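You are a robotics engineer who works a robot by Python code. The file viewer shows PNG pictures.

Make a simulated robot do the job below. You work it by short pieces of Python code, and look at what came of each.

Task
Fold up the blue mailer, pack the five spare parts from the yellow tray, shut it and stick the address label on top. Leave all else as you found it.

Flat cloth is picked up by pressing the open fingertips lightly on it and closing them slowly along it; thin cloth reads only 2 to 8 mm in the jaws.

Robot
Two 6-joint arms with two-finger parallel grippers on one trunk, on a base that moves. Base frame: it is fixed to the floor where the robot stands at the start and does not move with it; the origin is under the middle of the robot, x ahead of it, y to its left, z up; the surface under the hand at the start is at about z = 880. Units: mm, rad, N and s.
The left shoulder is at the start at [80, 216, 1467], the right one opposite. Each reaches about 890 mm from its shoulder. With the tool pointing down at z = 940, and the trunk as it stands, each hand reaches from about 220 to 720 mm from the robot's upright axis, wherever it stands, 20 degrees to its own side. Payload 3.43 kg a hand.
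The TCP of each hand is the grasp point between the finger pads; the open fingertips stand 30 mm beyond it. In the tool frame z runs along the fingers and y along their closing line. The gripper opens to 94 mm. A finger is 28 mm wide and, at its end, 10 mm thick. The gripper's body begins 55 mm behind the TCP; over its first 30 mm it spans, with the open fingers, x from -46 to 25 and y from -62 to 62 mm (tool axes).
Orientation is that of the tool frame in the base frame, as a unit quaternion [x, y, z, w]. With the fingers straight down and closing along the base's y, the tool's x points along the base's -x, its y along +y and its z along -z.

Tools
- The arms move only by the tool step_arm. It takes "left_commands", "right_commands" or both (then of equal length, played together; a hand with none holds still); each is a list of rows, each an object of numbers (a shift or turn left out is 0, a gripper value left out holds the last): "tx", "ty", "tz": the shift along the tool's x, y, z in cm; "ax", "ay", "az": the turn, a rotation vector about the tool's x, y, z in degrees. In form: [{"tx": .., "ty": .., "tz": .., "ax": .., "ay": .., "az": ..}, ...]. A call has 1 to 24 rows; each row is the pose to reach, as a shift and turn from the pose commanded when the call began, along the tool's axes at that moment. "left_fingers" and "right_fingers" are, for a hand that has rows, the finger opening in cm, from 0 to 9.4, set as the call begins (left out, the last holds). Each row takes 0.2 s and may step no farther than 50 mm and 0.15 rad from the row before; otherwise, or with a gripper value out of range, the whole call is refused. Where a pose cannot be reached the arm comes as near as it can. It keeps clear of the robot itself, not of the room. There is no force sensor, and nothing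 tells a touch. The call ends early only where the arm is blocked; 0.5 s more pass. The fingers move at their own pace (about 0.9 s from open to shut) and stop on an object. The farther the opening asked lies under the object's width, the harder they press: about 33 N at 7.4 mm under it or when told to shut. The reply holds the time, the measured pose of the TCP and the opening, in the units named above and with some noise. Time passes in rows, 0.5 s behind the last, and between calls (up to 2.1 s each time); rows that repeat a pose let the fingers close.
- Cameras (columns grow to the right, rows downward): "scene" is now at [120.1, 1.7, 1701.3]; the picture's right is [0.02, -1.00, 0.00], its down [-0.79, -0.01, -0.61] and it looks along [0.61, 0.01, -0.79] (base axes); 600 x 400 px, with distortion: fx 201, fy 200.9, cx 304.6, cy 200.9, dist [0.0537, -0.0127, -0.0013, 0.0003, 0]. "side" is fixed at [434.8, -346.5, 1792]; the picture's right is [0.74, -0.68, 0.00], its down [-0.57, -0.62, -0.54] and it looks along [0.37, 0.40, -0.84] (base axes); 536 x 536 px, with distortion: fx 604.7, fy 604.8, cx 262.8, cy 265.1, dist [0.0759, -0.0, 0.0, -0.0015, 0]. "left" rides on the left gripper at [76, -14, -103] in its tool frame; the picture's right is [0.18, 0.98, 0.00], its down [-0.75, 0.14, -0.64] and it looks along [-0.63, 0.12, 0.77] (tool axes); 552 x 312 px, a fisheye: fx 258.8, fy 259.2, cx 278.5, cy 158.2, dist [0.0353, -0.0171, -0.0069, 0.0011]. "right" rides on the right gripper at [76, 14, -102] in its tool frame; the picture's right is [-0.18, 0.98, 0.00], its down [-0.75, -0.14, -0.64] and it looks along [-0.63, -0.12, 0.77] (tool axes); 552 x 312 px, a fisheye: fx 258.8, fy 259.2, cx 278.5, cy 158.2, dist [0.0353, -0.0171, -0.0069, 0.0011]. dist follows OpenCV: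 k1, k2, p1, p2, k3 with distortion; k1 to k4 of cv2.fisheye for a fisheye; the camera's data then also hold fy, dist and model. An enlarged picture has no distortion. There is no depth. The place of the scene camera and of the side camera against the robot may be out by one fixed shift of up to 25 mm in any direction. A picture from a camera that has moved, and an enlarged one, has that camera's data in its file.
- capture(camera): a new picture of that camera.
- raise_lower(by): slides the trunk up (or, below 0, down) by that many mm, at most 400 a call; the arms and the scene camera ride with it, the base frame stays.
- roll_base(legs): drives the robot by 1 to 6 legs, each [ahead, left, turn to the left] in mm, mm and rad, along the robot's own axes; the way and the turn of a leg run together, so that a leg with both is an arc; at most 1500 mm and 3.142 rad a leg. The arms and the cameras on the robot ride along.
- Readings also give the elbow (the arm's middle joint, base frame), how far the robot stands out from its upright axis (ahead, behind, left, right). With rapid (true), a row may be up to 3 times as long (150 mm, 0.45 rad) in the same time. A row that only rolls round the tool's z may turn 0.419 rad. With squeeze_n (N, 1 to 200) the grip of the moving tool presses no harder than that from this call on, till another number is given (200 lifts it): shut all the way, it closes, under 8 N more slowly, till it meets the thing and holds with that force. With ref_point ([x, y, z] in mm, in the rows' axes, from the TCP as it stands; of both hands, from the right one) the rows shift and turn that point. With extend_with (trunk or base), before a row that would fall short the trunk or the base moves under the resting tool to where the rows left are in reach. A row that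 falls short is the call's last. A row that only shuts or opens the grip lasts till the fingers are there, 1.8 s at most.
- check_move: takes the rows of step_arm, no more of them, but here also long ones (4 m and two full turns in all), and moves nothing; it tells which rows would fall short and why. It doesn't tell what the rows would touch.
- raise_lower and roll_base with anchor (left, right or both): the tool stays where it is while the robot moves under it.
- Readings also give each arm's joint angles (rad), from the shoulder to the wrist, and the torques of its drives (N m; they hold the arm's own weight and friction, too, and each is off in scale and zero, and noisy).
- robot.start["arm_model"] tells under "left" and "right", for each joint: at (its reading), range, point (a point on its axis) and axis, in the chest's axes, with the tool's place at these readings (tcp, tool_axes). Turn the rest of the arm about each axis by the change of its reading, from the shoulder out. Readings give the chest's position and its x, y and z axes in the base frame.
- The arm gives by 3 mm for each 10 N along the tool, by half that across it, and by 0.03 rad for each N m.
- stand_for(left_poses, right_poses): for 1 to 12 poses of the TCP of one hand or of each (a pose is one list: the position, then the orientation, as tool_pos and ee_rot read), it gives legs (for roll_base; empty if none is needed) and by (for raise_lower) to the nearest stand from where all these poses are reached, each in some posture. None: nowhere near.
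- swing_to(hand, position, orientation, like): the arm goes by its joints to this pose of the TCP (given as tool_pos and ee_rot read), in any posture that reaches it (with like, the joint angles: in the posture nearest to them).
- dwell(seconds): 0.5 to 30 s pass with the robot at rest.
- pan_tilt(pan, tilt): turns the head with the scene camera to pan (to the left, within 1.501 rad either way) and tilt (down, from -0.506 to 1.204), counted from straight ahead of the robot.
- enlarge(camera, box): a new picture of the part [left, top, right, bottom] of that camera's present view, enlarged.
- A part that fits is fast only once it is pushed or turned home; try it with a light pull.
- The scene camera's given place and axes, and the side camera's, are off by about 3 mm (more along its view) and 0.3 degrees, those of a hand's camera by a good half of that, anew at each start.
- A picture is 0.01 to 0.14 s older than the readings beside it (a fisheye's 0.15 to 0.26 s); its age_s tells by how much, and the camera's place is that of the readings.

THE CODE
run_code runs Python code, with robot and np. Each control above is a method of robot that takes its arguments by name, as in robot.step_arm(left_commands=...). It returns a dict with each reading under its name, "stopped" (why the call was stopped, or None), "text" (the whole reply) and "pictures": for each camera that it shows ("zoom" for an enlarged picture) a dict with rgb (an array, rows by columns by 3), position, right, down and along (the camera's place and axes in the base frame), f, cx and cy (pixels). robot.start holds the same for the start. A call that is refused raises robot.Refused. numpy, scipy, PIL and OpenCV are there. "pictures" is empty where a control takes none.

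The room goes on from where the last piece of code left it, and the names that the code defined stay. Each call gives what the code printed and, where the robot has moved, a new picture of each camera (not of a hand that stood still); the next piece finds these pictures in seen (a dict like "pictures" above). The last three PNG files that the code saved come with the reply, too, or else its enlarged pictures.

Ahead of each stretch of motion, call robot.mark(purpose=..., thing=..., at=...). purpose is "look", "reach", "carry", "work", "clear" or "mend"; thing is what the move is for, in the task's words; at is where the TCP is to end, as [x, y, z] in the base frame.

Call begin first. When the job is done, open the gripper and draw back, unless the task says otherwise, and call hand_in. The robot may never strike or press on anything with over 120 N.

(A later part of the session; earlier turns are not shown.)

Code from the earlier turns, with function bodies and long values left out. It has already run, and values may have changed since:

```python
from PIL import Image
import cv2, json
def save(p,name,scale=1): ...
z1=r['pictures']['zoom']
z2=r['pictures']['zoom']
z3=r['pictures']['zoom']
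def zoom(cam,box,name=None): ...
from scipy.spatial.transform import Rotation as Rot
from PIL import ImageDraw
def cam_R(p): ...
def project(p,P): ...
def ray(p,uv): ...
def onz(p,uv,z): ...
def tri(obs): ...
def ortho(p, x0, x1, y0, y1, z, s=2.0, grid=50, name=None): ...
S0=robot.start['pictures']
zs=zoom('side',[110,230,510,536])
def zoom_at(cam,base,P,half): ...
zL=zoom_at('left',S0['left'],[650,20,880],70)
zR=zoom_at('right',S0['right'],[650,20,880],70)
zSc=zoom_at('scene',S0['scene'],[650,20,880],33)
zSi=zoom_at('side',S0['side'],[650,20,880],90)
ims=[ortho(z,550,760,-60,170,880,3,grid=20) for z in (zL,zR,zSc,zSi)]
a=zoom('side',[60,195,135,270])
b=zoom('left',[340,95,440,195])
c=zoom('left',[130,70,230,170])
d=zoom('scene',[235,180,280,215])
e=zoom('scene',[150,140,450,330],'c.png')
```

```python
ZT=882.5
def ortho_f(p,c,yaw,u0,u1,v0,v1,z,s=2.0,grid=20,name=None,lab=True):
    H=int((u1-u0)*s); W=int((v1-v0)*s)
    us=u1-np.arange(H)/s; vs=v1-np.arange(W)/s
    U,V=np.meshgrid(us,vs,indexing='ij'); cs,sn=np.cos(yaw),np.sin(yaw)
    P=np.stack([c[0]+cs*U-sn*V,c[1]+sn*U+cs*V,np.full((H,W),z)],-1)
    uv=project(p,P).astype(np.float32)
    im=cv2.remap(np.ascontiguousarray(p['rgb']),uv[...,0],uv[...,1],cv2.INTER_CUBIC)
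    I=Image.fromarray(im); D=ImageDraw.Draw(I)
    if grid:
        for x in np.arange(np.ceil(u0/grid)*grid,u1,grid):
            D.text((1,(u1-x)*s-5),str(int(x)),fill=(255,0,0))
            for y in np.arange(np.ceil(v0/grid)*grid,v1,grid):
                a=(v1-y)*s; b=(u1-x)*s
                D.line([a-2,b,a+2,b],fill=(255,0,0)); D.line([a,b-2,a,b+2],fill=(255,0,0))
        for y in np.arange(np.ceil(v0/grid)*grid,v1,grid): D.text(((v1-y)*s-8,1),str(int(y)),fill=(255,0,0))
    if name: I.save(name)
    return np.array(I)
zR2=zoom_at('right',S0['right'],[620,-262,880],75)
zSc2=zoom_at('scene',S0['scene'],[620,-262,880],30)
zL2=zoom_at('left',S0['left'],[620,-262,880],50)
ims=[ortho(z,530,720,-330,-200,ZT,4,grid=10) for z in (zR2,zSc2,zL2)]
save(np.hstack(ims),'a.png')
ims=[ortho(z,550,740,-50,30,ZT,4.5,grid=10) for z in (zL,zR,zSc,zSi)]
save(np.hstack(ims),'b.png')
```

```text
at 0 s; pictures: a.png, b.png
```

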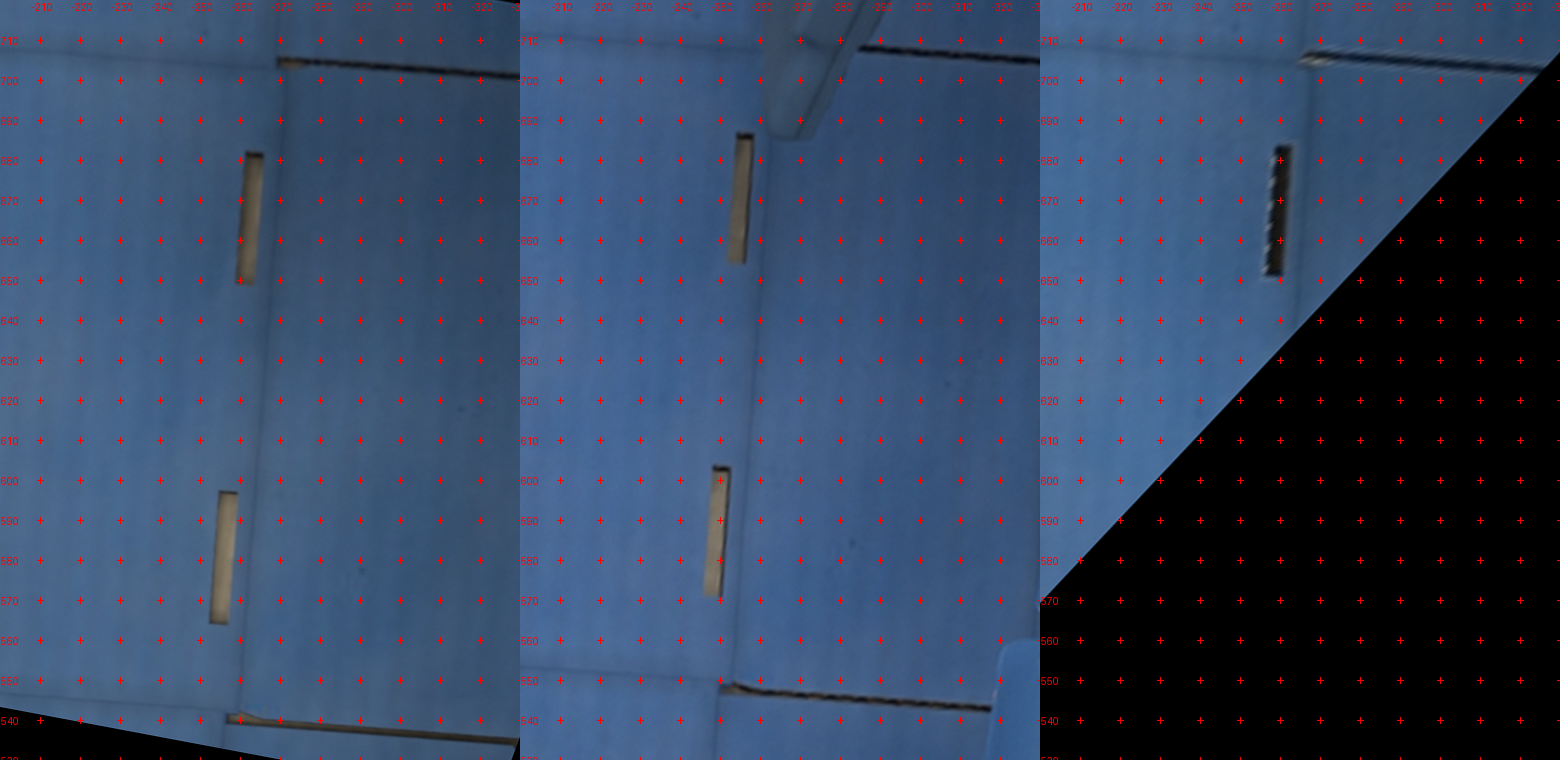

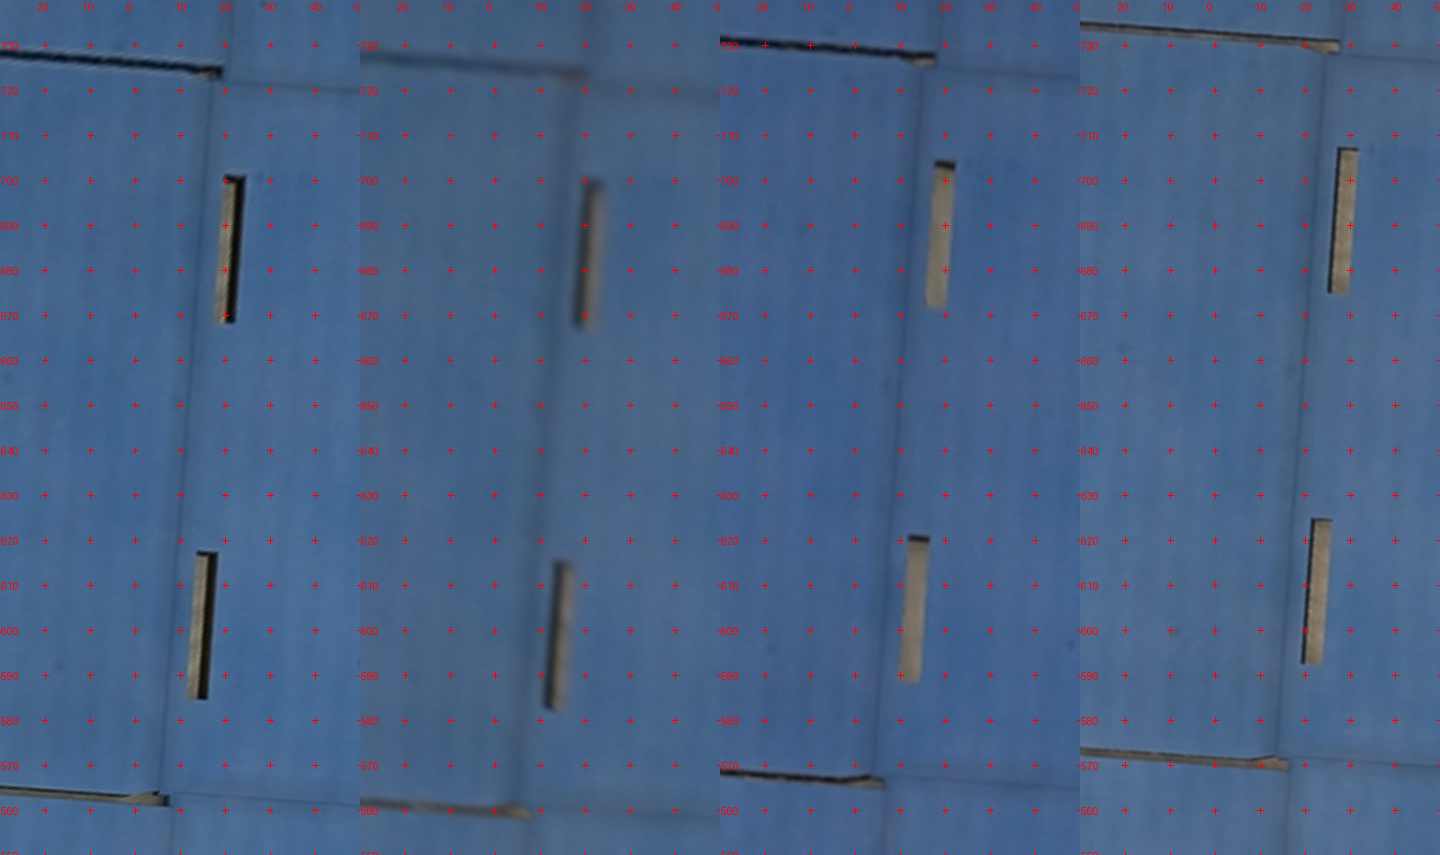

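```python
from scipy.optimize import least_squares
def uvof(p,x,y,z=ZT): return project(p,np.array([x,y,z]))
OBS=[] # (camkey, pic, uv, pointid)
def add(key,p,pts,ids):
    for (x,y),i in zip(pts,ids): OBS.append((key,p,uvof(p,x,y),i))
add('left',zL,[(701.1,-22.2),(668.1,-19.8),(617.4,-16.1),(584.7,-13.8)],[0,1,2,3])
add('right',zR,[(700.4,-22),(666.9,-19.8),(615.3,-15.5),(582,-13.1)],[0,1,2,3])
add('scene',zSc,[(704.1,-20),(671.7,-18),(621,-14.2),(588.3,-12.2)],[0,1,2,3])
add('side',zSi,[(707.2,-29.6),(674.9,-27.3),(624.7,-23.7),(592.3,-21.4)],[0,1,2,3])
add('right',zR2,[(682,-263.6),(649,-261.1),(597.3,-257.1),(564,-254.6)],[4,5,6,7])
add('scene',zSc2,[(686.6,-256.4),(654.3,-254.3),(603.5,-250.4),(570.8,-248)],[4,5,6,7])
add('left',zL2,[(683.5,-260.8),(651,-258)],[4,5])
def corr(p,dp,dr):
    q=dict(p); q['position']=np.array(p['position'],float)+dp
    R=Rot.from_rotvec(np.array(dr)@cam_R(p)).as_matrix()
    for k in('right','down','along'): q[k]=R@np.array(p[k],float)
    return q
keys=['left','right','scene','side']
def unpack(x):
    cx,cy,yaw,z,hv,u1,u2=x[:7]; sh=x[7:10]; C={k:(x[10+6*i:13+6*i]+(sh if i>=2 else 0),x[13+6*i:16+6*i]) for i,k in enumerate(keys)}
    cs,sn=np.cos(yaw),np.sin(yaw)
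    L=[(u1,hv),(u2,hv),(-u2,hv),(-u1,hv),(u1,-hv),(u2,-hv),(-u2,-hv),(-u1,-hv)]
    P=np.array([[cx+cs*u-sn*v,cy+sn*u+cs*v,z] for u,v in L]); return P,C
def res(x):
    P,C=unpack(x); r=[]
    for k,p,uv,i in OBS:
        q=corr(p,*C[k]); r+=list((onz(q,uv,x[3])-P[i])[:2]/0.3)
    r+=list(x[7:10]/12)
    for i in range(4):
        r+=list(x[10+6*i:13+6*i]/(1.4 if i<2 else 2.5)); r+=list(x[13+6*i:16+6*i]/(0.003 if i<2 else 0.004))
    r.append((x[3]-882)/3)
    return np.array(r)
x0=np.zeros(34); x0[:7]=[633,-138,-0.076,882.5,120,58.5,25.5]
s=least_squares(res,x0,x_scale=np.array([1,1,.01,1,1,1,1,1,1,1]+[1,1,1,.003,.003,.003]*4))
np.set_printoptions(precision=3,suppress=True,linewidth=160)
print(s.x[:10],s.cost); P,CAL=unpack(s.x); print(CAL)
print(np.sqrt(np.diag(np.linalg.inv(s.jac.T@s.jac)))[:10])
def fx(p,cam): return corr(p,*CAL[cam]) if cam in('scene','side') else p
C0=s.x[:2]; Y0=s.x[2]; ZT=s.x[3]
za=fx(zoom('side',[120,270,330,536]),'side'); zb=fx(zoom('side',[270,240,510,480]),'side')
a=ortho_f(za,C0,Y0,-170,170,0,310,ZT,3.2,name='a.png')
b=ortho_f(zb,C0,Y0,130,400,-200,200,ZT,3.2,name='b.png')
c=ortho_f(fx(e,'scene'),C0,Y0,-260,520,-520,950,ZT-2,1.0,grid=100,name='c.png')
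```

```text
[ 632.777 -139.312   -0.074  882.925  120.135   58.72    25.692  -10.201   -0.619   14.27 ] 9.552258057020513
{'left': (array([-1.254, -0.16 ,  1.301]), array([ 0.   , -0.002,  0.001])), 'right': (array([ 1.393,  0.169, -1.697]), array([-0.001, -0.   , -0.001])), 'scene': (array([-9.72 , -0.678, 13.324]), array([-0.003,  0.003,  0.   ])), 'side': (array([-11.125,  -0.587,  15.835]), array([ 0.   , -0.001,  0.002]))}
[1.267 1.194 0.002 1.486 0.453 0.246 0.132 3.092 3.099 3.512]
at 0 s; pictures: a.png, b.png, c.png
```

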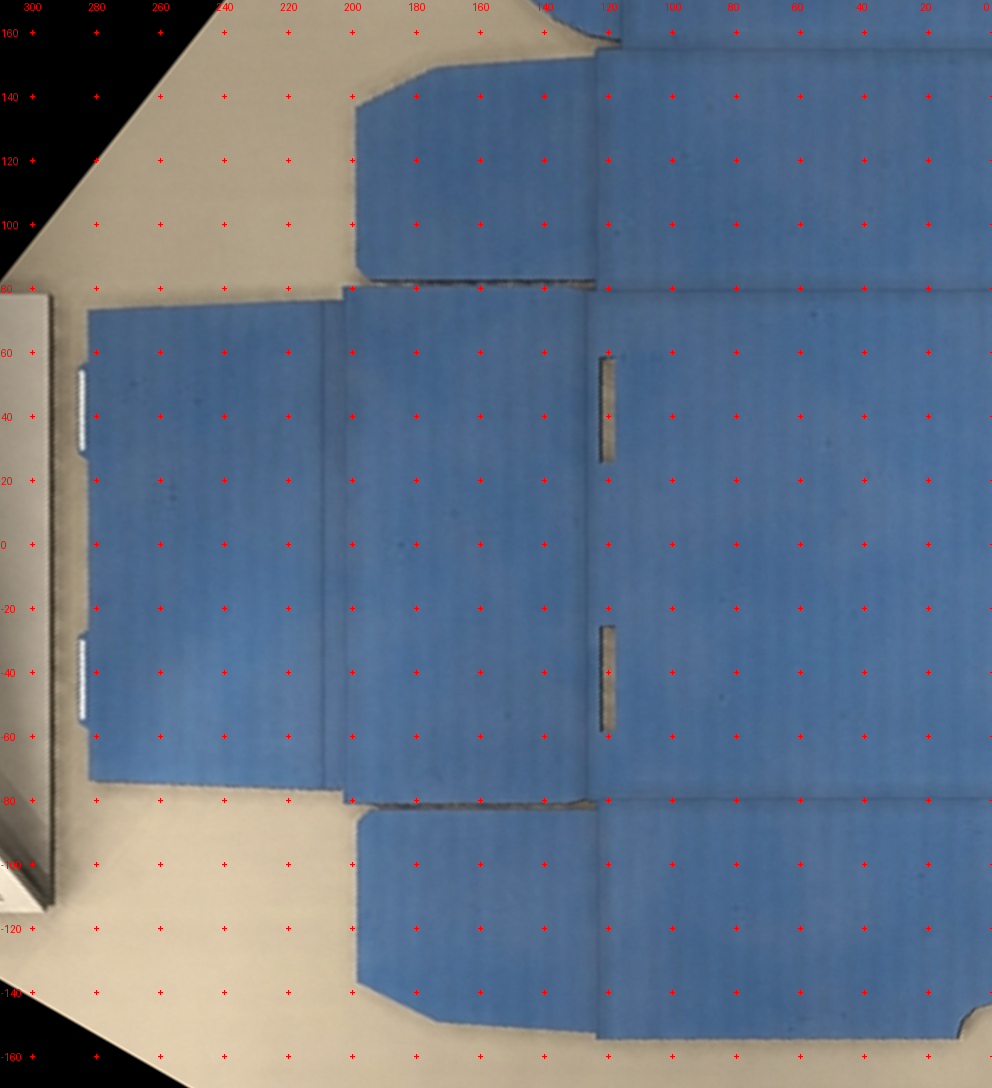

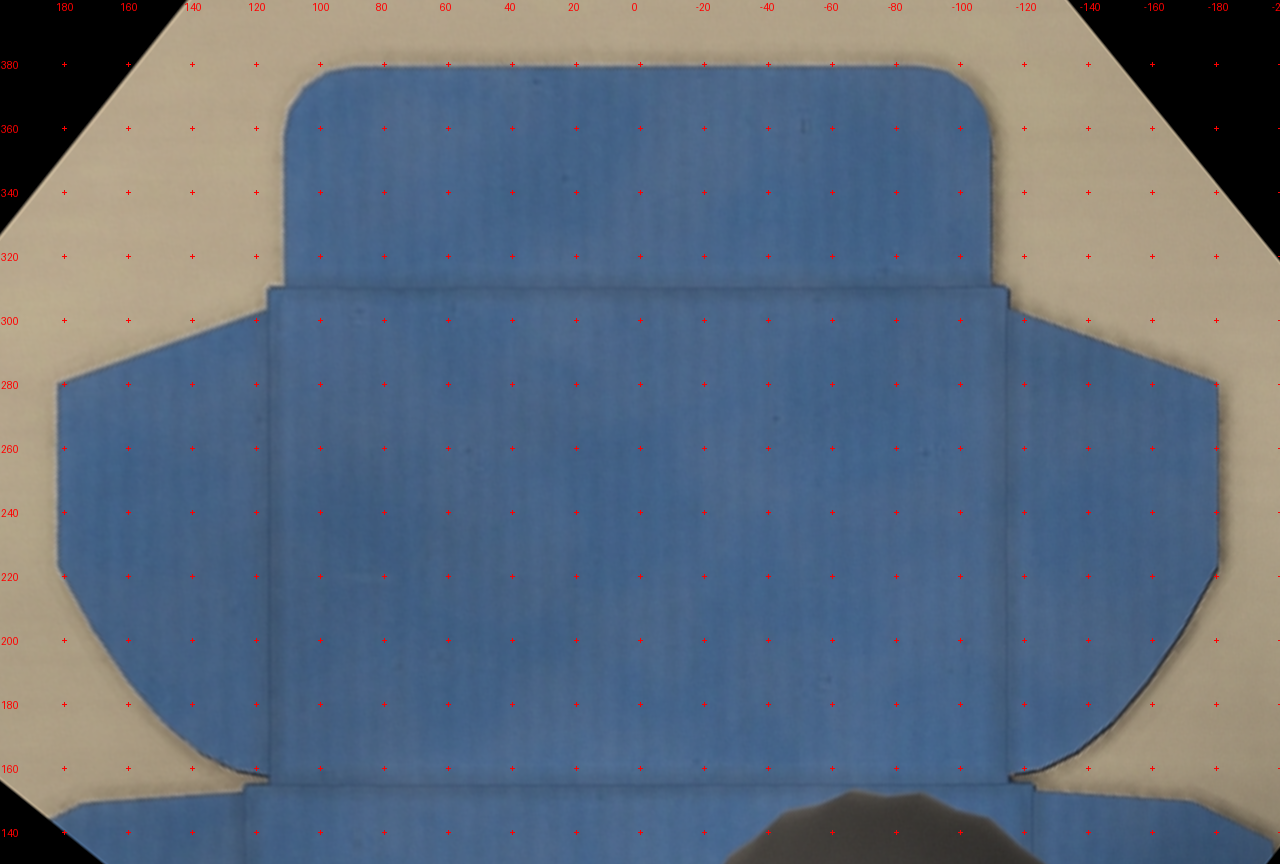

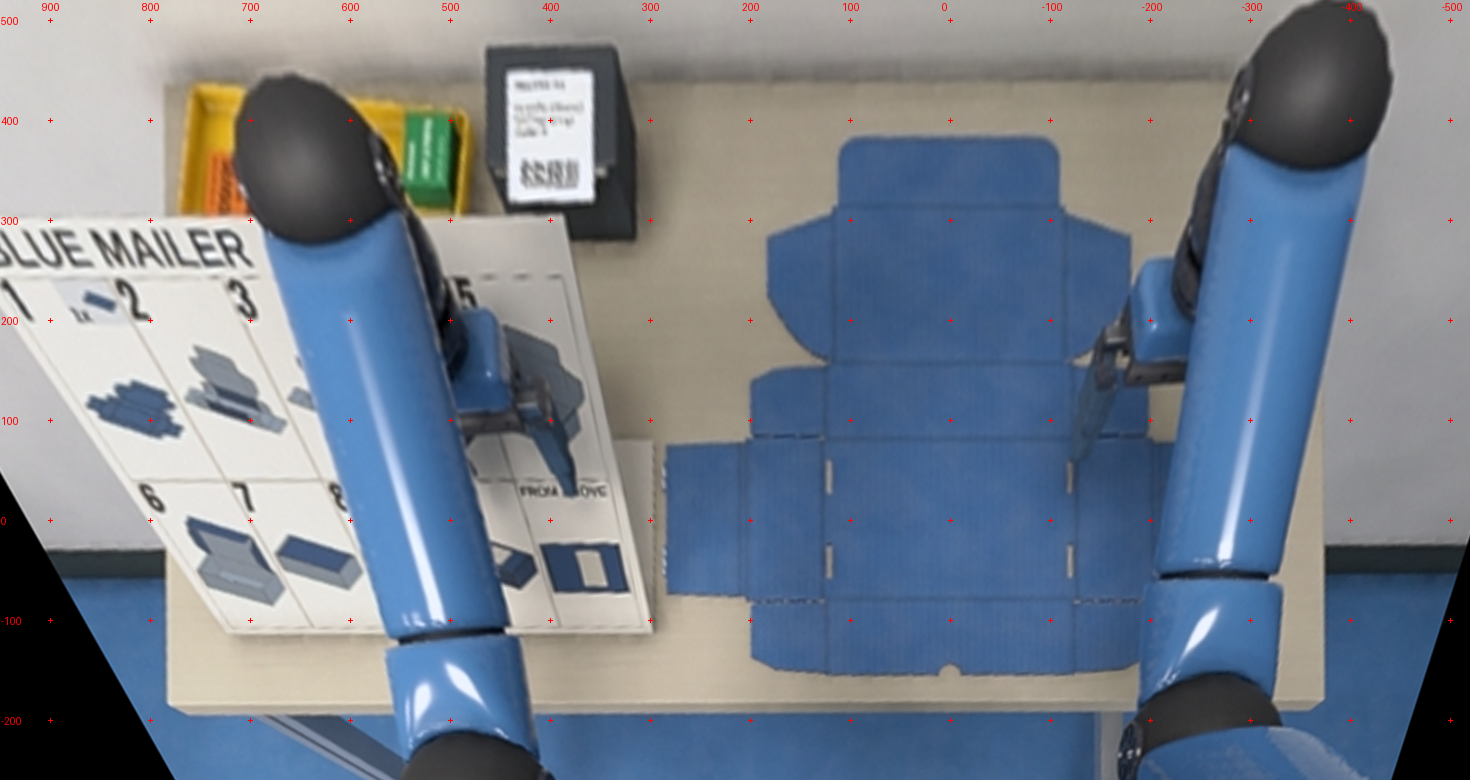

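```python
RT=Rot.from_euler('z',Y0).as_matrix(); ZTAB=880.8
OT=np.array([C0[0],C0[1],ZTAB])
def T2W(p): return OT+np.asarray(p,float)@RT.T
def W2T(p): return (np.asarray(p,float)-OT)@RT
sc=fx(z1,'scene'); si=fx(z3,'side')
X,r=tri([(sc,(487,100)),(si,(140,398))]); print('card top right',W2T(X),r)
X,r=tri([(sc,(83,74)),(fx(S0['side'],'side'),(20,40))]); print('card top left',W2T(X),r)
for n,a,b in [('label near right',(510,96),(363,399)),('label near left',(454,91),(303,342)),('label far right',(523,38),(467,331)),('label far left',(469,35),(404,277)),('disp far right',(543,27),(506,329)),('disp near right bottom',(534,114),(405,447))]:
    X,r=tri([(sc,a),(si,b)]); print(n,W2T(X),r)
ee=fx(e,'scene')
print('foot',onz(ee,(862/2,660/2),0),onz(ee,(862/2,660/2),30))
s0=fx(S0['scene'],'scene')
for z in(200,300,400): print('base front',z,onz(s0,(305,328),z),onz(s0,(258,345),z),onz(s0,(354,348),z))
for z in(900,1100,1400): print('chest front',z,onz(s0,(305,354),z))
z=zoom('scene',[180,280,430,400],'a.png')
z=zoom('right',[100,0,450,150],'b.png')
```

```text
card top right [ 37.926 295.513 264.11 ] [1. 1.]
card top left [ 35.29 718.65 264.83] [1.7 1.7]
label near right [248.141 334.486  65.794] [0. 0.]
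label near left [244.324 410.334  71.7  ] [0.3 0.3]
label far right [359.593 334.288  72.77 ] [1.1 1.1]
label far left [355.148 412.338  76.357] [0.7 0.7]
disp far right [380.047 308.867  80.113] [0.9 0.9]
disp near right bottom [274.872 310.729   5.559] [0.9 0.9]
foot [ 460.536 -462.175    0.   ] [ 454.41 -454.07   30.  ]
base front 200 [251.149  -1.78  200.   ] [162.644 280.293 200.   ] [ 158.574 -296.491  200.   ]
base front 300 [241.855  -1.595 300.   ] [159.193 261.855 300.   ] [ 155.392 -276.848  300.   ]
base front 400 [232.561  -1.41  400.   ] [155.743 243.417 400.   ] [ 152.21  -257.205  400.   ]
chest front 900 [117.839  -1.53  900.   ]
chest front 1100 [ 116.007   -0.903 1100.   ]
chest front 1400 [ 113.261    0.037 1400.   ]
at 0 s; pictures: a.png, b.png
```

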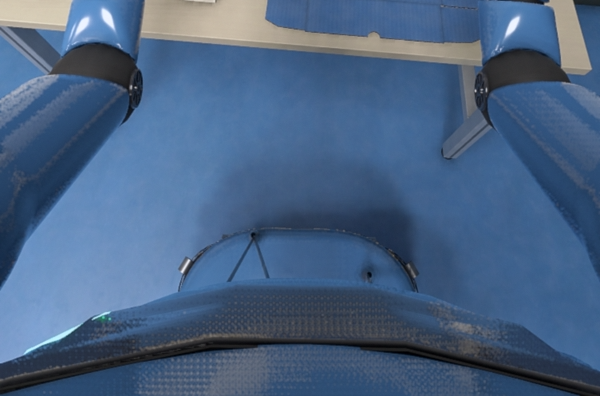

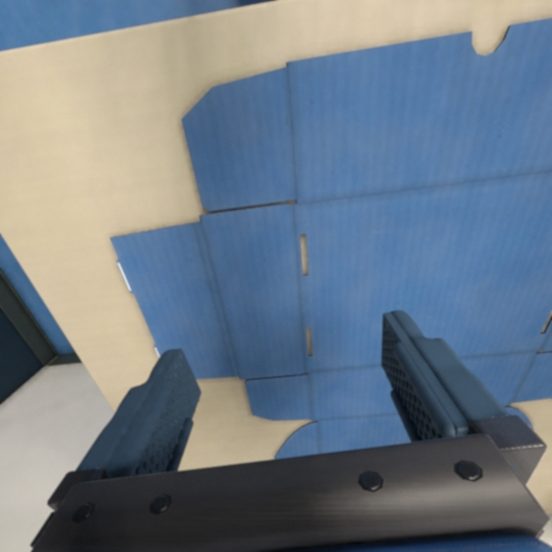

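```python
r=robot.capture(camera='side'); print(r.keys()); print(r['text'])
r=robot.check_move(left_commands=[{'tx':0,'ty':-10,'tz':0}]); print(r.keys()); print(r['text'])
import inspect
print([m for m in dir(robot) if not m.startswith('_')])
```

```text
dict_keys(['stopped', 'text', 'taken', 'pictures'])
taken
dict_keys(['stopped', 'text', 'every row is in reach', 'pictures'])
every row is in reach
['Refused', 'start']
at 0 s; pictures: scene, side
```

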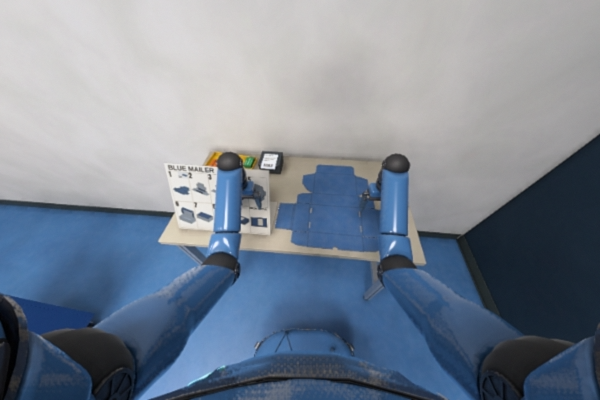

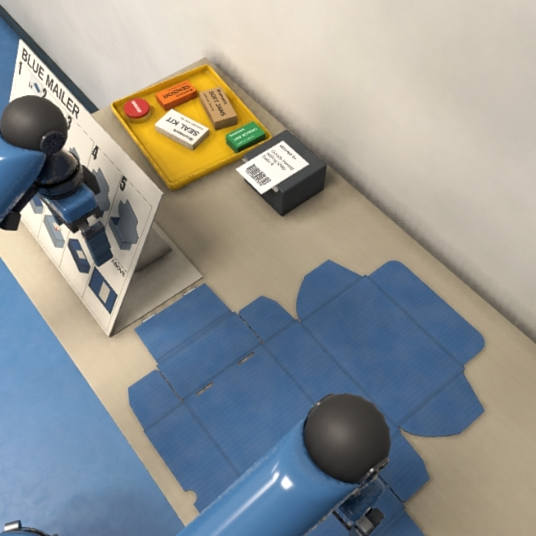

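```python
from scipy.spatial import cKDTree
from scipy.spatial.transform import Slerp
from scipy.interpolate import CubicSpline, PchipInterpolator
from matplotlib.path import Path as MPath
```

```text
Traceback (most recent call last):
  File "code11", line 5, in <module>
    from matplotlib.path import Path as MPath
ModuleNotFoundError: No module named 'matplotlib'
at 0 s; pictures: none, as the robot has not moved
```

```python
src=r'''
from scipy.spatial import cKDTree
from scipy.spatial.transform import Slerp
from scipy.interpolate import CubicSpline, PchipInterpolator
D2R=np.pi/180
def H(R=None,p=None):
    M=np.eye(4)
    if R is not None: M[:3,:3]=R
    if p is not None: M[:3,3]=p
    return M
def rv(a,deg): a=np.array(a,float); return Rot.from_rotvec(a/np.linalg.norm(a)*deg*D2R).as_matrix()
def about(pt,a,deg):
    R=rv(a,deg); pt=np.array(pt,float); return H(R,pt-R@pt)
def app(M,P): return np.asarray(P,float)@M[:3,:3].T+M[:3,3]
inv=np.linalg.inv
TT=H(RT,OT)
AM=robot.start['arm_model']
def fk(h,q,allj=False):
    m=AM[h]; M=np.eye(4); Ms=[]
    for i in range(7):
        if i!=2: M=M@about(m['point'][i],m['axis'][i],(q[i]-m['at'][i])/D2R)
        Ms.append(M)
    R0=Rot.from_matrix(np.array(m['tool_axes']).T).as_matrix()
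    E=M@H(R0,m['tcp'])
    return (E,Ms) if allj else E
IDX=[0,1,3,4,5,6]
def ik(h,E,q0):
    m=AM[h]; q=np.array(q0,float).copy()
    for it in range(40):
        F,Ms=fk(h,q,True)
        e=np.r_[E[:3,3]-F[:3,3],200*Rot.from_matrix(E[:3,:3]@F[:3,:3].T).as_rotvec()]
        if np.linalg.norm(e)<0.05: break
        J=np.zeros((6,6))
        for k,i in enumerate(IDX):
            a=Ms[i][:3,:3]@np.array(m['axis'][i]); p=app(Ms[i],m['point'][i]); J[:3,k]=np.cross(a,F[:3,3]-p); J[3:,k]=200*a
        d=np.linalg.solve(J.T@J+25*np.eye(6),J.T@e); d*=min(1,0.3/np.abs(d).max()); q[IDX]+=d
    rg=np.array(m['range'])[IDX]; mg=np.minimum(q[IDX]-rg[:,0],rg[:,1]-q[IDX])
    return q,np.linalg.norm(e),mg
def boxpts(x,y,z,st=5):
    g=[np.linspace(a,b,max(2,int(np.ceil((b-a)/st))+1)) for a,b in(x,y,z)]
    P=np.stack(np.meshgrid(*g,indexing='ij'),-1).reshape(-1,3)
    on=np.zeros(len(P),bool)
    for k,(a,b) in enumerate((x,y,z)): on|=(np.abs(P[:,k]-a)<1e-6)|(np.abs(P[:,k]-b)<1e-6)
    return P[on]
def cyl(a,b,r,st=12):
    a=np.array(a,float);b=np.array(b,float);d=b-a;L=np.linalg.norm(d);d/=L
    e1=np.cross(d,[0.3,0.5,0.8]);e1/=np.linalg.norm(e1);e2=np.cross(d,e1)
    t=np.linspace(0,L,int(L/st)+2);an=np.linspace(0,2*np.pi,int(2*np.pi*r/st)+2)[:-1]
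    return (a+t[:,None,None]*d+r*(np.cos(an)[None,:,None]*e1+np.sin(an)[None,:,None]*e2)).reshape(-1,3)
def sph(c,r,n=160):
    i=np.arange(n)+.5;ph=np.arccos(1-2*i/n);th=np.pi*(1+5**.5)*i
    return np.array(c)+r*np.stack([np.cos(th)*np.sin(ph),np.sin(th)*np.sin(ph),np.cos(ph)],-1)
def fingerpts(w):
    F=[]
    for s in(1,-1):
        for (x,y,z) in [((-14,14),(0,10),(12,30)),((-15,15),(0,15),(-25,12)),((-19,19),(0,18),(-55,-25))]:
            P=boxpts(x,y,z,4); P[:,1]=s*(P[:,1]+w/2); F.append(P)
    return np.vstack(F)
BODY={h:np.vstack([boxpts((-46,25),(-62,62),(-115,-55),8),cyl([0,0,-115],[0,0,-205],44),sph([0,0,-205],50),sph([80,(-14 if h=='left' else 14),-110],24,80),cyl([25,0,-135],[80,0,-120],16)]) for h in('left','right')}
def armpts(h,q,CH):
    m=AM[h]; E,Ms=fk(h,q,True)
    P=[app(Ms[1],cyl(m['point'][1],m['point'][3],58,18)),app(Ms[3],sph(m['point'][3],58)),app(Ms[3],cyl(m['point'][3],m['point'][4],50,15)),app(Ms[3],cyl(m['point'][4],m['point'][5],47,12))]
    return app(CH,np.vstack(P))
# ---- mailer model (top face of flat blank at z=2)
def mir(P): return [(a,-b) for a,b in P]
def miru(P): return [(-a,b) for a,b in P]
EAR=[(82.5,123.5),(82.5,194.5),(87,198.5),(137,198.5),(149,174),(152.5,123.5)]
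WING=[(157,115.5),(159,126),(166,139),(180,154),(200,169),(222,181),(280.5,181),(303.5,115.5)]
OUT=[(-81,126.7),(-81,202.7),(81,202.7),(81,126.7)]; TOP=[(-76.5,202.7),(-76.5,209),(76.5,209),(76.5,202.7)]
INN=[(-76.5,209),(-73.8,282.5),(-57,282.5),(-55,285.7),(-29,285.7),(-27,282.5),(27,282.5),(29,285.7),(55,285.7),(57,282.5),(73.8,282.5),(76.5,209)]
PAN={'floor':(None,None,None,[(-79.5,-126.7),(-79.5,126.7),(79.5,126.7),(79.5,-126.7)]),
'F':('floor',(-79.5,0),(0,1,0),[(-79.5,-123.5),(-154.5,-123.5),(-154.5,-11),(-144,-5),(-144,5),(-154.5,11),(-154.5,123.5),(-79.5,123.5)]),
'B':('floor',(79.5,0),(0,-1,0),[(79.5,-123.5),(155.3,-123.5),(155.3,123.5),(79.5,123.5)]),
'lid':('B',(155.3,0),(0,-1,0),[(155.3,-115.5),(310.5,-115.5),(310.5,115.5),(155.3,115.5)]),
'flap':('lid',(310.5,0),(0,-1,0),[(310.5,-110.3),(358,-110.3),(373,-104),(379.5,-88),(379.5,88),(373,104),(358,110.3),(310.5,110.3)])}
for nm,s in(('L',1),('R',-1)):
    f=(lambda P:P) if s>0 else mir
    PAN['eF'+nm]=('F',(0,s*123.5),(s,0,0),f(miru(EAR))); PAN['eB'+nm]=('B',(0,s*123.5),(s,0,0),f(EAR))
    PAN['w'+nm]=('lid',(0,s*115.5),(s,0,0),f(WING))
    PAN['o'+nm]=('floor',(0,s*126.7),(s,0,0),f(OUT)); PAN['t'+nm]=('o'+nm,(0,s*202.7),(s,0,0),f(TOP)); PAN['i'+nm]=('t'+nm,(0,s*209),(s,0,0),f(INN))
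ZH=1.0
def frames(B):
    M={}
    for k,(par,pt,ax,poly) in PAN.items():
        if par is None: M[k]=TT@H(rv([0,0,1],B['yaw']),[B['u'],B['v'],B.get('z',0)])@H(rv([0,1,0],B.get('pitch',0))@rv([1,0,0],B.get('roll',0)))
        else: M[k]=M[par]@about([pt[0],pt[1],ZH],ax,B.get(k,0))
    return M
def _samp(poly,st=4):
    P=np.array(poly,np.float32);lo=P.min(0);hi=P.max(0)
    G=[(a,b) for a in np.arange(lo[0],hi[0],st) for b in np.arange(lo[1],hi[1],st) if cv2.pointPolygonTest(P,(float(a),float(b)),False)>0]
    for a,b in zip(P,np.roll(P,-1,0)):
        n=int(np.linalg.norm(b-a)/3)+1; G+=[tuple(a+(b-a)*t/n) for t in range(n)]
    G=np.array(G); return np.c_[G,np.full(len(G),ZH)]
SAMP={k:_samp(v[3]) for k,v in PAN.items()}
def overlay(p,B,name=None,scale=1.5,only=None,extra=None):
    I=Image.fromarray(p['rgb']).resize((int(p['rgb'].shape[1]*scale),int(p['rgb'].shape[0]*scale)),Image.LANCZOS); D=ImageDraw.Draw(I); M=frames(B)
    for k,v in PAN.items():
        if only and k not in only: continue
        P=np.array(v[3],float)
        for a,b in zip(P,np.roll(P,-1,0)):
            n=int(np.linalg.norm(b-a)/6)+1
            Q=np.array([np.r_[a+(b-a)*t/n,ZH] for t in range(n)]); W=app(M[k],Q)
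            ok=(W-p['position'])@np.array(p['along'])>10
            for u in (project(p,W[ok])+.5)*scale-.5: D.ellipse([u[0]-.8,u[1]-.8,u[0]+.8,u[1]+.8],fill=(255,255,0))
    if extra is not None:
        for u in (project(p,extra)+.5)*scale-.5: D.ellipse([u[0]-1,u[1]-1,u[0]+1,u[1]+1],fill=(255,0,0))
    if name: I.save(name)
    return np.array(I)
_g=np.stack(np.meshgrid(np.linspace(0,1,45),np.linspace(294,722,60)),-1).reshape(-1,2)
CARD=app(TT,np.vstack([np.c_[-113+151*_g[:,0],_g[:,1],265*_g[:,0]],boxpts((-113,79),(294,722),(0,3),8)]))
WALL=app(TT,boxpts((445,446),(-400,800),(0,500),10))
KCARD=cKDTree(CARD); KWALL=cKDTree(WALL)
# ---- state
ST={}
def note(r):
    for k,v in r.items():
        if k not in('pictures','text'): ST[k]=v
    return r
def meas(h): return H(Rot.from_quat(ST[h+'_ee_rot']).as_matrix(),ST[h+'_tool_pos'])
def chest(): return H(Rot.from_matrix(np.array(ST['chest axes']).T).as_matrix(),ST['chest position'])
RDOWN=np.diag([-1.,1,-1])
def tool(p,yaw=0,tilt=None,ref=(0,0,30),F=None):
    # pose whose tool point ref lies at p (frame F); yaw about z; tilt = list of (axis,deg) in F applied after yaw
    R=rv([0,0,1],yaw)@RDOWN
    for a,d in (tilt or []): R=rv(a,d)@R
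    return (TT if F is None else F)@H(R,np.array(p,float)-R@np.array(ref,float))
def dist(A,B,ref=(0,0,0)): return np.linalg.norm(app(A,ref)-app(B,ref)),np.linalg.norm(Rot.from_matrix(A[:3,:3].T@B[:3,:3]).as_rotvec())
def lerp(A,B,t):
    return H(A[:3,:3]@Rot.from_rotvec(t*Rot.from_matrix(A[:3,:3].T@B[:3,:3]).as_rotvec()).as_matrix(),A[:3,3]+(B[:3,3]-A[:3,3])*t)
def path(W,v=35,w=0.12,n=None,blend=0.3,ease=True):
    # rows along the waypoints W (W[0] = start), corners rounded, ends eased
    W=[W[0]]+[b for a,b in zip(W[:-1],W[1:]) if max(dist(a,b)[0],100*dist(a,b)[1])>1e-3]
    if len(W)==1: return [W[0]]*(n or 1)
    for it in range(3 if blend and len(W)>2 else 0):
        N=[W[0]]; b=blend if it==0 else 0.25
        for i in range(1,len(W)-1): N+=[lerp(W[i],W[i-1],b),lerp(W[i],W[i+1],b)]
        W=N+[W[-1]]
    c=np.r_[0,np.cumsum([max(dist(a,b)[0]/v,dist(a,b)[1]/w,1e-9) for a,b in zip(W[:-1],W[1:])])]
    if n is None: n=int(np.ceil(c[-1]+(1.1 if ease else 0)))
    wt=np.ones(n)
    if ease and n>=3: wt[0]=0.55; wt[-1]=0.4
    s=np.cumsum(wt)/wt.sum()*c[-1]; out=[]
    for x in s:
        i=min(np.searchsorted(c,x-1e-9)-1,len(W)-2); i=max(i,0); out.append(lerp(W[i],W[i+1],(x-c[i])/(c[i+1]-c[i])))
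    return out
def rows(C,Ps):
    R=[]
    for P in Ps:
        M=inv(C)@P; t=M[:3,3]/10; a=Rot.from_matrix(M[:3,:3]).as_rotvec()/D2R
        R.append(dict(zip(('tx','ty','tz','ax','ay','az'),[round(float(x),4) for x in (*t,*a)])))
    return R
CMD={}; GW={'left':94,'right':94}
def pad(L,R):
    n=max(len(L or []),len(R or []))
    f=lambda P:(list(P)+[P[-1]]*(n-len(P))) if P else None
    return f(L),f(R),n
def check(L=None,R=None,B=None,lw=None,rw=None,CH=None,start=None,q0=None,verbose=True,obst=None):
    L,R,n=pad(L,R); CH=chest() if CH is None else CH; start=start or CMD
    q={h:np.array((q0 or {}).get(h,ST[h+'_joint angles'])) for h in('left','right')}; w={'left':GW['left'] if lw is None else lw,'right':GW['right'] if rw is None else rw}
    best={}; prev=dict(start)
    def rec(k,d,i,x=''):
        if k not in best or d<best[k][0]: best[k]=(round(float(d),2),i,x)
    for i in range(n):
        pts={}
        Bi=B[min(i,len(B)-1)] if isinstance(B,list) else B
        if Bi is not None:
            M=frames(Bi); names=[k for k in PAN for _ in range(len(SAMP[k]))]; K=cKDTree(np.vstack([app(M[k],SAMP[k]) for k in PAN]))
        for h,P in(('left',L),('right',R)):
            E=P[i] if P else start[h]
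            d,a=dist(prev[h],E); prev[h]=E
            if d>49.9 or a>0.1495: rec(h+' STEP TOO BIG',-max(d/50,a/.15),i)
            qq,err,mg=ik(h,inv(CH)@E,q[h]); rec(h+' -dq',-np.abs(qq-q[h]).max(),i); q[h]=qq
            if err>1: rec(h+' IKFAIL',-err,i)
            rec(h+' jointmargin',mg.min(),i,'j%d'%IDX[mg.argmin()])
            fp=app(E,fingerpts(w[h])); bp=app(E,BODY[h]); ap=armpts(h,qq,CH); pts[h]=np.vstack([fp,bp,ap])
            rec(h+' card',KCARD.query(pts[h],distance_upper_bound=150)[0].min(),i); rec(h+' wall',445-app(inv(TT),pts[h])[:,0].max(),i)
            bt=app(inv(TT),np.vstack([bp,ap])); on=(bt[:,0]>-185)
            if on.any(): rec(h+' body-z',bt[on,2].min(),i)
            rec(h+' tip-z',fp[:,2].min()-OT[2],i)
            if obst is not None: rec(h+' obst',obst.query(pts[h],distance_upper_bound=150)[0].min(),i)
            if Bi is not None:
                for nm,X in(('body',np.vstack([bp,ap])),('fing',fp)):
                    dd,j=K.query(X,distance_upper_bound=100); k=dd.argmin()
                    if np.isfinite(dd[k]): rec(h+' '+nm+'-box',dd[k],i,names[j[k]])
        rec('arm-arm',cKDTree(pts['left']).query(pts['right'],distance_upper_bound=150)[0].min(),i)
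    if verbose: print('n=%d'%n,'; '.join('%s %s@%d%s'%(k,v[0],v[1],' '+v[2] if v[2] else '') for k,v in sorted(best.items()) if np.isfinite(v[0]) and v[0]<120))
    return q
LOG=[]
def report():
    for h in('left','right'):
        M=meas(h); e=W2T(app(M,(0,0,30)))-W2T(app(CMD[h],(0,0,30))); a=Rot.from_matrix(M[:3,:3]@CMD[h][:3,:3].T).as_rotvec()@RT/D2R
        print(h,'tip',np.round(W2T(app(M,(0,0,30))),1),'err',np.round(e,1),'rot err',np.round(a,2),'w',ST[h+'_grip_width'],'tq',ST[h+'_joint torques'])
def go(L=None,R=None,lw=None,rw=None,quiet=False,**kw):
    L,R,n=pad(L,R); r=None
    k=int(np.ceil(n/24)); cuts=np.linspace(0,n,k+1).round().astype(int)
    for a,b in zip(cuts[:-1],cuts[1:]):
        args=dict(kw)
        for h,P,w in(('left',L,lw),('right',R,rw)):
            if P:
                args[h+'_commands']=rows(CMD[h],P[a:b])
                if w is not None: args[h+'_fingers']=w/10
        r=note(robot.step_arm(**args))
        for h,P,w in(('left',L,lw),('right',R,rw)):
            if P:
                CMD[h]=P[b-1]
                if w is not None: GW[h]=w
        LOG.append((dict(CMD),dict(ST)))
        if r['stopped']:
            print('STOPPED',r['stopped']); print(r['text']); report(); raise RuntimeError('stopped')
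    if not quiet: report()
    return r
def mark(purpose,thing,E): robot.mark(purpose=purpose,thing=thing,at=[round(float(x),1) for x in (E[:3,3] if np.ndim(E)==2 else E)])
'''
open('lib.py','w').write(src); exec(src)
note(robot.start)
for h in('left','right'):
    CMD[h]=meas(h); print(h,(chest()@fk(h,ST[h+'_joint angles']))[:3,3],CMD[h][:3,3])
B={'u':0,'v':0,'yaw':0}
overlay(fx(z2,'scene'),B,'a.png',2)
CHp=TT@H(None,[-440,-40,1467.3-OT[2]]); print(CHp[:3,3])
CHi=chest()
for h in('left','right'): print(h,W2T((CHp@inv(CHi)@CMD[h])[:3,3]))
```

```text
left [ 590.881  241.65  1065.631] [ 590.6  241.9 1063. ]
right [ 589.46  -274.946 1065.998] [ 590.3 -272.6 1065.1]
[ 191.022 -146.619 1467.3  ]
left [149.921 202.4   182.377]
right [ 149.621 -312.1    184.477]
at 0 s; pictures: a.png
```

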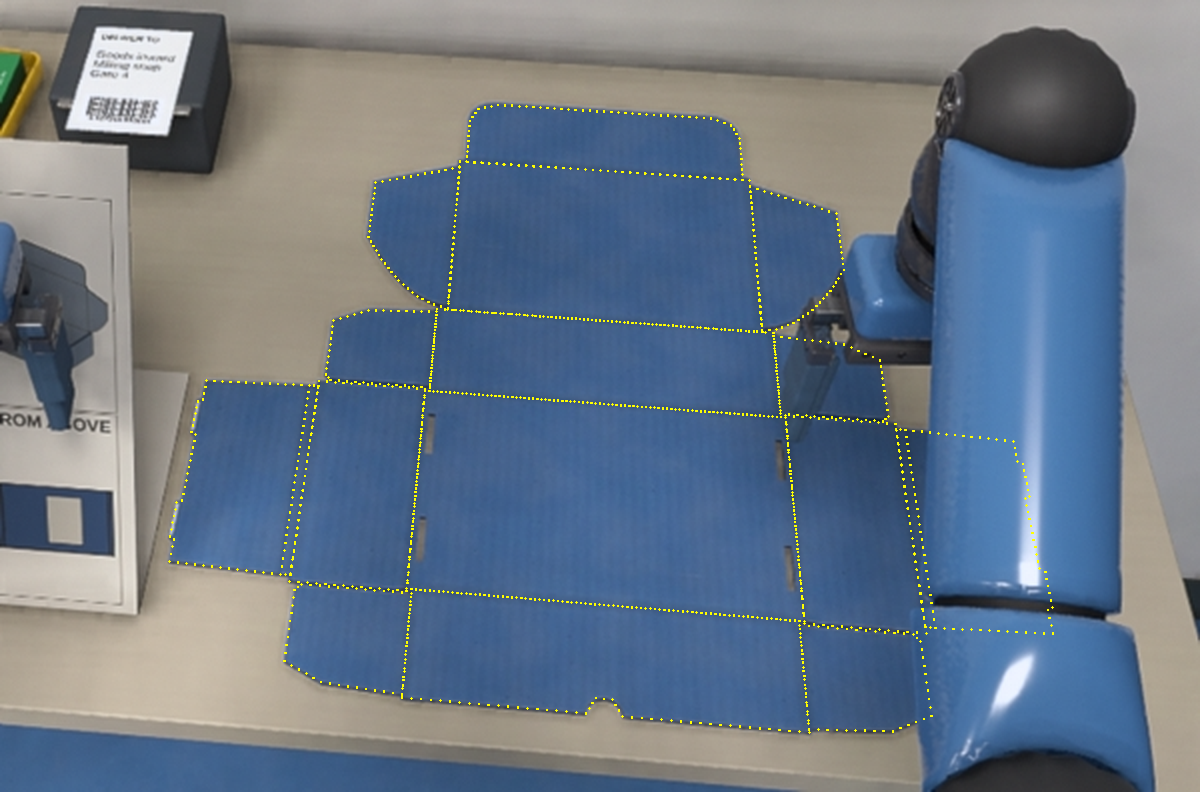

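```python
CHp=TT@H(None,[-560,-100,1467.3-OT[2]])
Bp={'u':-50,'v':-105,'yaw':0}
def front_arc(F,ths,v=-65,al=35):
    out=[]
    for th in ths:
        t=th*D2R; e=np.array([-np.cos(t),np.sin(t)]); nrm=np.array([-np.sin(t),-np.cos(t)])
        d=np.interp(th,[0,25],[19,14]); hinge=np.array([-79.5,1])
        if th<=90-al: p=hinge+75*e+nrm+d*np.array([np.sin(al*D2R),-np.cos(al*D2R)])
        else: p=hinge+61*e+nrm
        out.append(tool([p[0],v,p[1]],0,[((0,1,0),-al)],ref=(-14,0,30),F=F))
    return out
Fp=frames(Bp)['floor']
Lh=tool([5,55,55]); Rh=tool([-178,-65,35],0,[((0,1,0),-35)],ref=(-14,0,30),F=Fp)
toNow=chest()@inv(CHp)
Lw=[CMD['left'],toNow@tool([-30,70,130]),toNow@Lh]; Rw=[CMD['right'],toNow@tool([-110,-240,120],0,[((0,1,0),-15)]),toNow@Rh]
R1=path(Rw,v=42); L1=path(Lw,n=len(R1))
q=check(L1,R1,B,rw=40); print(q)
print(robot.check_move(left_commands=rows(CMD['left'],L1),right_commands=rows(CMD['right'],R1))['text'])
ths=[0,12,25,40,55,70,85,100,115,130]
A=front_arc(Fp,ths); Lp=tool([5,55,2],F=Fp)
q2=check([Lp],A,[dict(Bp,F=t) for t in ths],rw=40,CH=CHp,start={'left':Lp,'right':A[0]},q0=q); print(q2)
for t in np.linspace(0,1,6):
    c=lerp(chest(),CHp,t); check([c@inv(CHp)@Lh],[c@inv(CHp)@Rh],B,rw=40,CH=c,start={'left':c@inv(CHp)@Lh,'right':c@inv(CHp)@Rh},q0=q)
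print(CHp[:3,3])
```

```text
n=11 left -dq -0.07@9; left card 1.34@10; left fing-box 53.83@10 iL; left jointmargin -0.02@2 j5; left tip-z 54.83@10; right -dq -0.25@9; right jointmargin -0.0@0 j5; right tip-z 18.85@10
{'left': array([-0.124,  0.385,  0.   ,  1.38 ,  0.   , -1.766,  0.124]), 'right': array([-0.941, -0.491,  0.   ,  2.083, -0.511, -1.245,  1.022])}
left hand would fall short: row 2, 3, 4 (row 2: joint 5 at its end (1 is at the shoulder); short by 9.0 mm and 0.0 rad; another posture of the arm reaches the last pose; with extend_with the robot looks for a place from which the rows are in reach)
n=10 arm-arm 20.21@8; left -dq -0.24@0; left body-box 30.7@9 F; left body-z 87.0@0; left fing-box 1.8@0 floor; left jointmargin 0.37@0 j5; left tip-z 2.0@0; right -dq -0.21@0; right body-box 65.18@0 F; right body-z 95.63@9; right fing-box 0.77@1 F; right jointmargin 0.51@5 j3; right tip-z -31.62@0
{'left': array([-0.363,  0.312,  0.   ,  1.324,  0.   , -1.636,  0.364]), 'right': array([-0.54 , -0.202,  0.   ,  1.915, -0.323, -1.192,  0.58 ])}
n=1 left -dq -0.0@0; left card 1.34@0; left fing-box 53.83@0 iL; left jointmargin 0.24@0 j5; left tip-z 54.83@0; right -dq -0.0@0; right jointmargin 0.48@0 j3; right tip-z 18.85@0
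n=1 left -dq -0.0@0; left card 1.13@0; left fing-box 53.86@0 oL; left jointmargin 0.24@0 j5; left tip-z 54.86@0; right -dq -0.0@0; right jointmargin 0.48@0 j3; right tip-z 18.87@0
n=1 left -dq -0.0@0; left card 33.32@0; left fing-box 53.91@0 iL; left jointmargin 0.24@0 j5; left tip-z 54.9@0; right -dq -0.0@0; right jointmargin 0.48@0 j3; right tip-z 18.88@0
n=1 left -dq -0.0@0; left card 80.69@0; left fing-box 53.93@0 tL; left jointmargin 0.24@0 j5; left tip-z 54.93@0; right -dq -0.0@0; right jointmargin 0.48@0 j3; right tip-z 18.9@0
n=1 left -dq -0.0@0; left fing-box 53.97@0 oL; left jointmargin 0.24@0 j5; left tip-z 54.96@0; right -dq -0.0@0; right fing-box 95.21@0 F; right jointmargin 0.48@0 j3; right tip-z 18.92@0
n=1 left -dq -0.0@0; left fing-box 54.02@0 floor; left jointmargin 0.24@0 j5; left tip-z 55.0@0; right -dq -0.0@0; right fing-box 82.65@0 F; right jointmargin 0.48@0 j3; right tip-z 18.94@0
[  66.909 -197.568 1467.3  ]
at 0 s; pictures: scene, side
```

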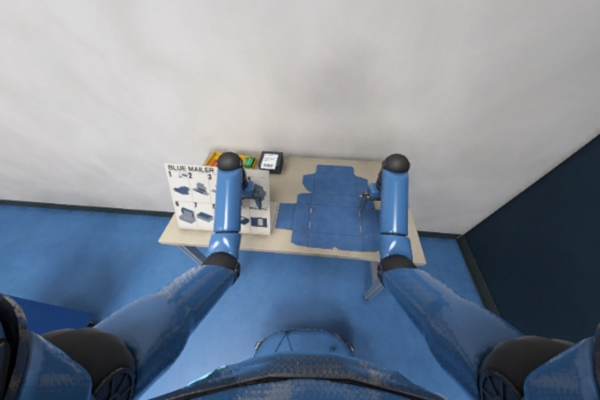

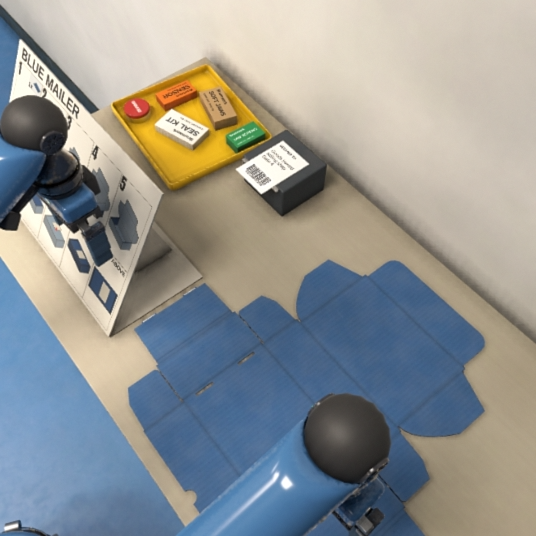

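```python
def base_now(): return np.array(ST['robot x, y, heading'],float)
def legs_to(*targets):
    # targets: (u,v,heading rel. table); legs along robot axes with arc compensation
    cur=base_now(); out=[]
    for u,v,hd in targets:
        p=T2W([u,v,0])[:2]; h=Y0+hd*D2R; dth=h-cur[2]; d=p-cur[:2]
        a=cur[2]+dth/2; k=1 if abs(dth)<1e-4 else (dth/2)/np.sin(dth/2)
        out.append([round(float(k*(np.cos(a)*d[0]+np.sin(a)*d[1])),1),round(float(k*(-np.sin(a)*d[0]+np.cos(a)*d[1])),1),round(float(dth),4)]); cur=np.r_[p,h]
    return out
def roll(legs,**kw):
    c0=chest(); r=note(robot.roll_base(legs=legs,**kw)); c1=chest()
    for h in CMD:
        if kw.get('anchor') not in(h,'both'): CMD[h]=c1@inv(c0)@CMD[h]
    print(r['stopped'],'base',ST['robot x, y, heading'],W2T(ST['chest position'])); report(); return r
print(W2T(ST['chest position']))
lg=legs_to((-640,-60,1.5),(-560,-100,0)); print(lg)
c0=chest(); c1=TT@H(rv([0,0,1],1.5),[-640,-60,1467.3-OT[2]])
for a,b in((c0,c1),(c1,CHp)):
    for t in (0.3,0.6,0.8,1):
        c=lerp(a,b,t); s={h:c@inv(c0)@CMD[h] for h in CMD}; check([s['left']],[s['right']],CH=c,start=s)
```

```text
[-640.521   91.631  586.5  ]
[[-7.4, -151.2, -0.0529], [79.5, -41.0, -0.0262]]
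n=1 left -dq -0.01@0; left card 25.13@0; left jointmargin 0.0@0 j5; right -dq -0.0@0; right jointmargin 0.0@0 j5
n=1 left -dq -0.01@0; left card 21.02@0; left jointmargin 0.0@0 j5; right -dq -0.0@0; right jointmargin 0.0@0 j5
n=1 left -dq -0.01@0; left card 18.66@0; left jointmargin 0.0@0 j5; right -dq -0.0@0; right jointmargin 0.0@0 j5
n=1 left -dq -0.01@0; left card 41.46@0; left jointmargin 0.0@0 j5; right -dq -0.0@0; right jointmargin 0.0@0 j5
n=1 left -dq -0.01@0; left card 50.08@0; left jointmargin 0.0@0 j5; right -dq -0.0@0; right jointmargin 0.0@0 j5
n=1 left -dq -0.01@0; left card 64.32@0; left jointmargin 0.0@0 j5; right -dq -0.0@0; right jointmargin 0.0@0 j5
n=1 left -dq -0.01@0; left card 75.59@0; left jointmargin 0.0@0 j5; right -dq -0.0@0; right jointmargin 0.0@0 j5
n=1 left -dq -0.01@0; left card 86.68@0; left jointmargin 0.0@0 j5; right -dq -0.0@0; right jointmargin 0.0@0 j5
at 0 s; pictures: none, as the robot has not moved
```

```python
lg=legs_to((-652,-62,1.5),(-560,-100,0)); print(lg)
robot.mark(purpose='reach',thing='blue mailer',at=[float(x) for x in np.round((CHp@inv(chest())@CMD['left'])[:3,3],1)])
r=roll(lg); print(r['text'])
for h in('left','right'): print(h,(chest()@fk(h,ST[h+'_joint angles']))[:3,3],CMD[h][:3,3])
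```

```text
[[-19.5, -152.5, -0.0529], [91.5, -39.2, -0.0262]]
None base [61.4, -199.4, -0.078] [-560.512  -99.97   586.2  ]
left tip [ 31.2 139.2 153.6] err [0.8 0.3 2.1] rot err [-0.15 -0.05 -0.08] w 94.1 tq [-0.03, 15.34, 0.49, 7.24, -0.04, 0.28, -0.2]
right tip [  27.2 -378.4  154.2] err [ 0.3 -2.8  0.9] rot err [-0.04  0.07  0.03] w 94.2 tq [-0.29, 18.88, -0.06, 5.71, -0.12, -0.07, 0.02]
clock: 3.3
left_tool_pos: [674.2, -2.8, 1064.4]
left_ee_rot: [0.041, 0.999, 0.0, 0.0]
left_grip_width: 94.1
left_joint angles: [0.052, 0.506, 0.0, 1.506, 0.0, -2.011, -0.052]
left_joint torques: [-0.03, 15.34, 0.49, 7.24, -0.04, 0.28, -0.2]
left_elbow: [366.9, 7.2, 1167.1]
right_tool_pos: [631.9, -518.7, 1065.0]
right_ee_rot: [0.04, 0.999, 0.001, -0.001]
right_grip_width: 94.2
right_joint angles: [0.115, 0.511, 0.0, 1.497, 0.0, -2.011, -0.115]
right_joint torques: [-0.29, 18.88, -0.06, 5.71, -0.12, -0.07, 0.02]
right_elbow: [334.2, -459.0, 1166.5]
trunk travel left (down, up): [-798.0, 42.0]
robot x, y, heading: [61.4, -199.4, -0.078]
stands out: [638.0, 382.0, 336.0, 337.0]
chest position: [66.4, -197.5, 1467.0]
chest axes: [[0.9968, -0.0805, -0.0012], [0.0805, 0.9968, 0.0006], [0.0012, -0.0007, 1.0]]
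head pan, tilt: [0.019, 0.918]
left [ 673.707   -3.365 1064.93 ] [ 673.444   -3.091 1062.3  ]
right [ 630.503 -518.129 1064.382] [ 631.732 -515.899 1064.091]
at 3 s; pictures: scene, right, left, side
```

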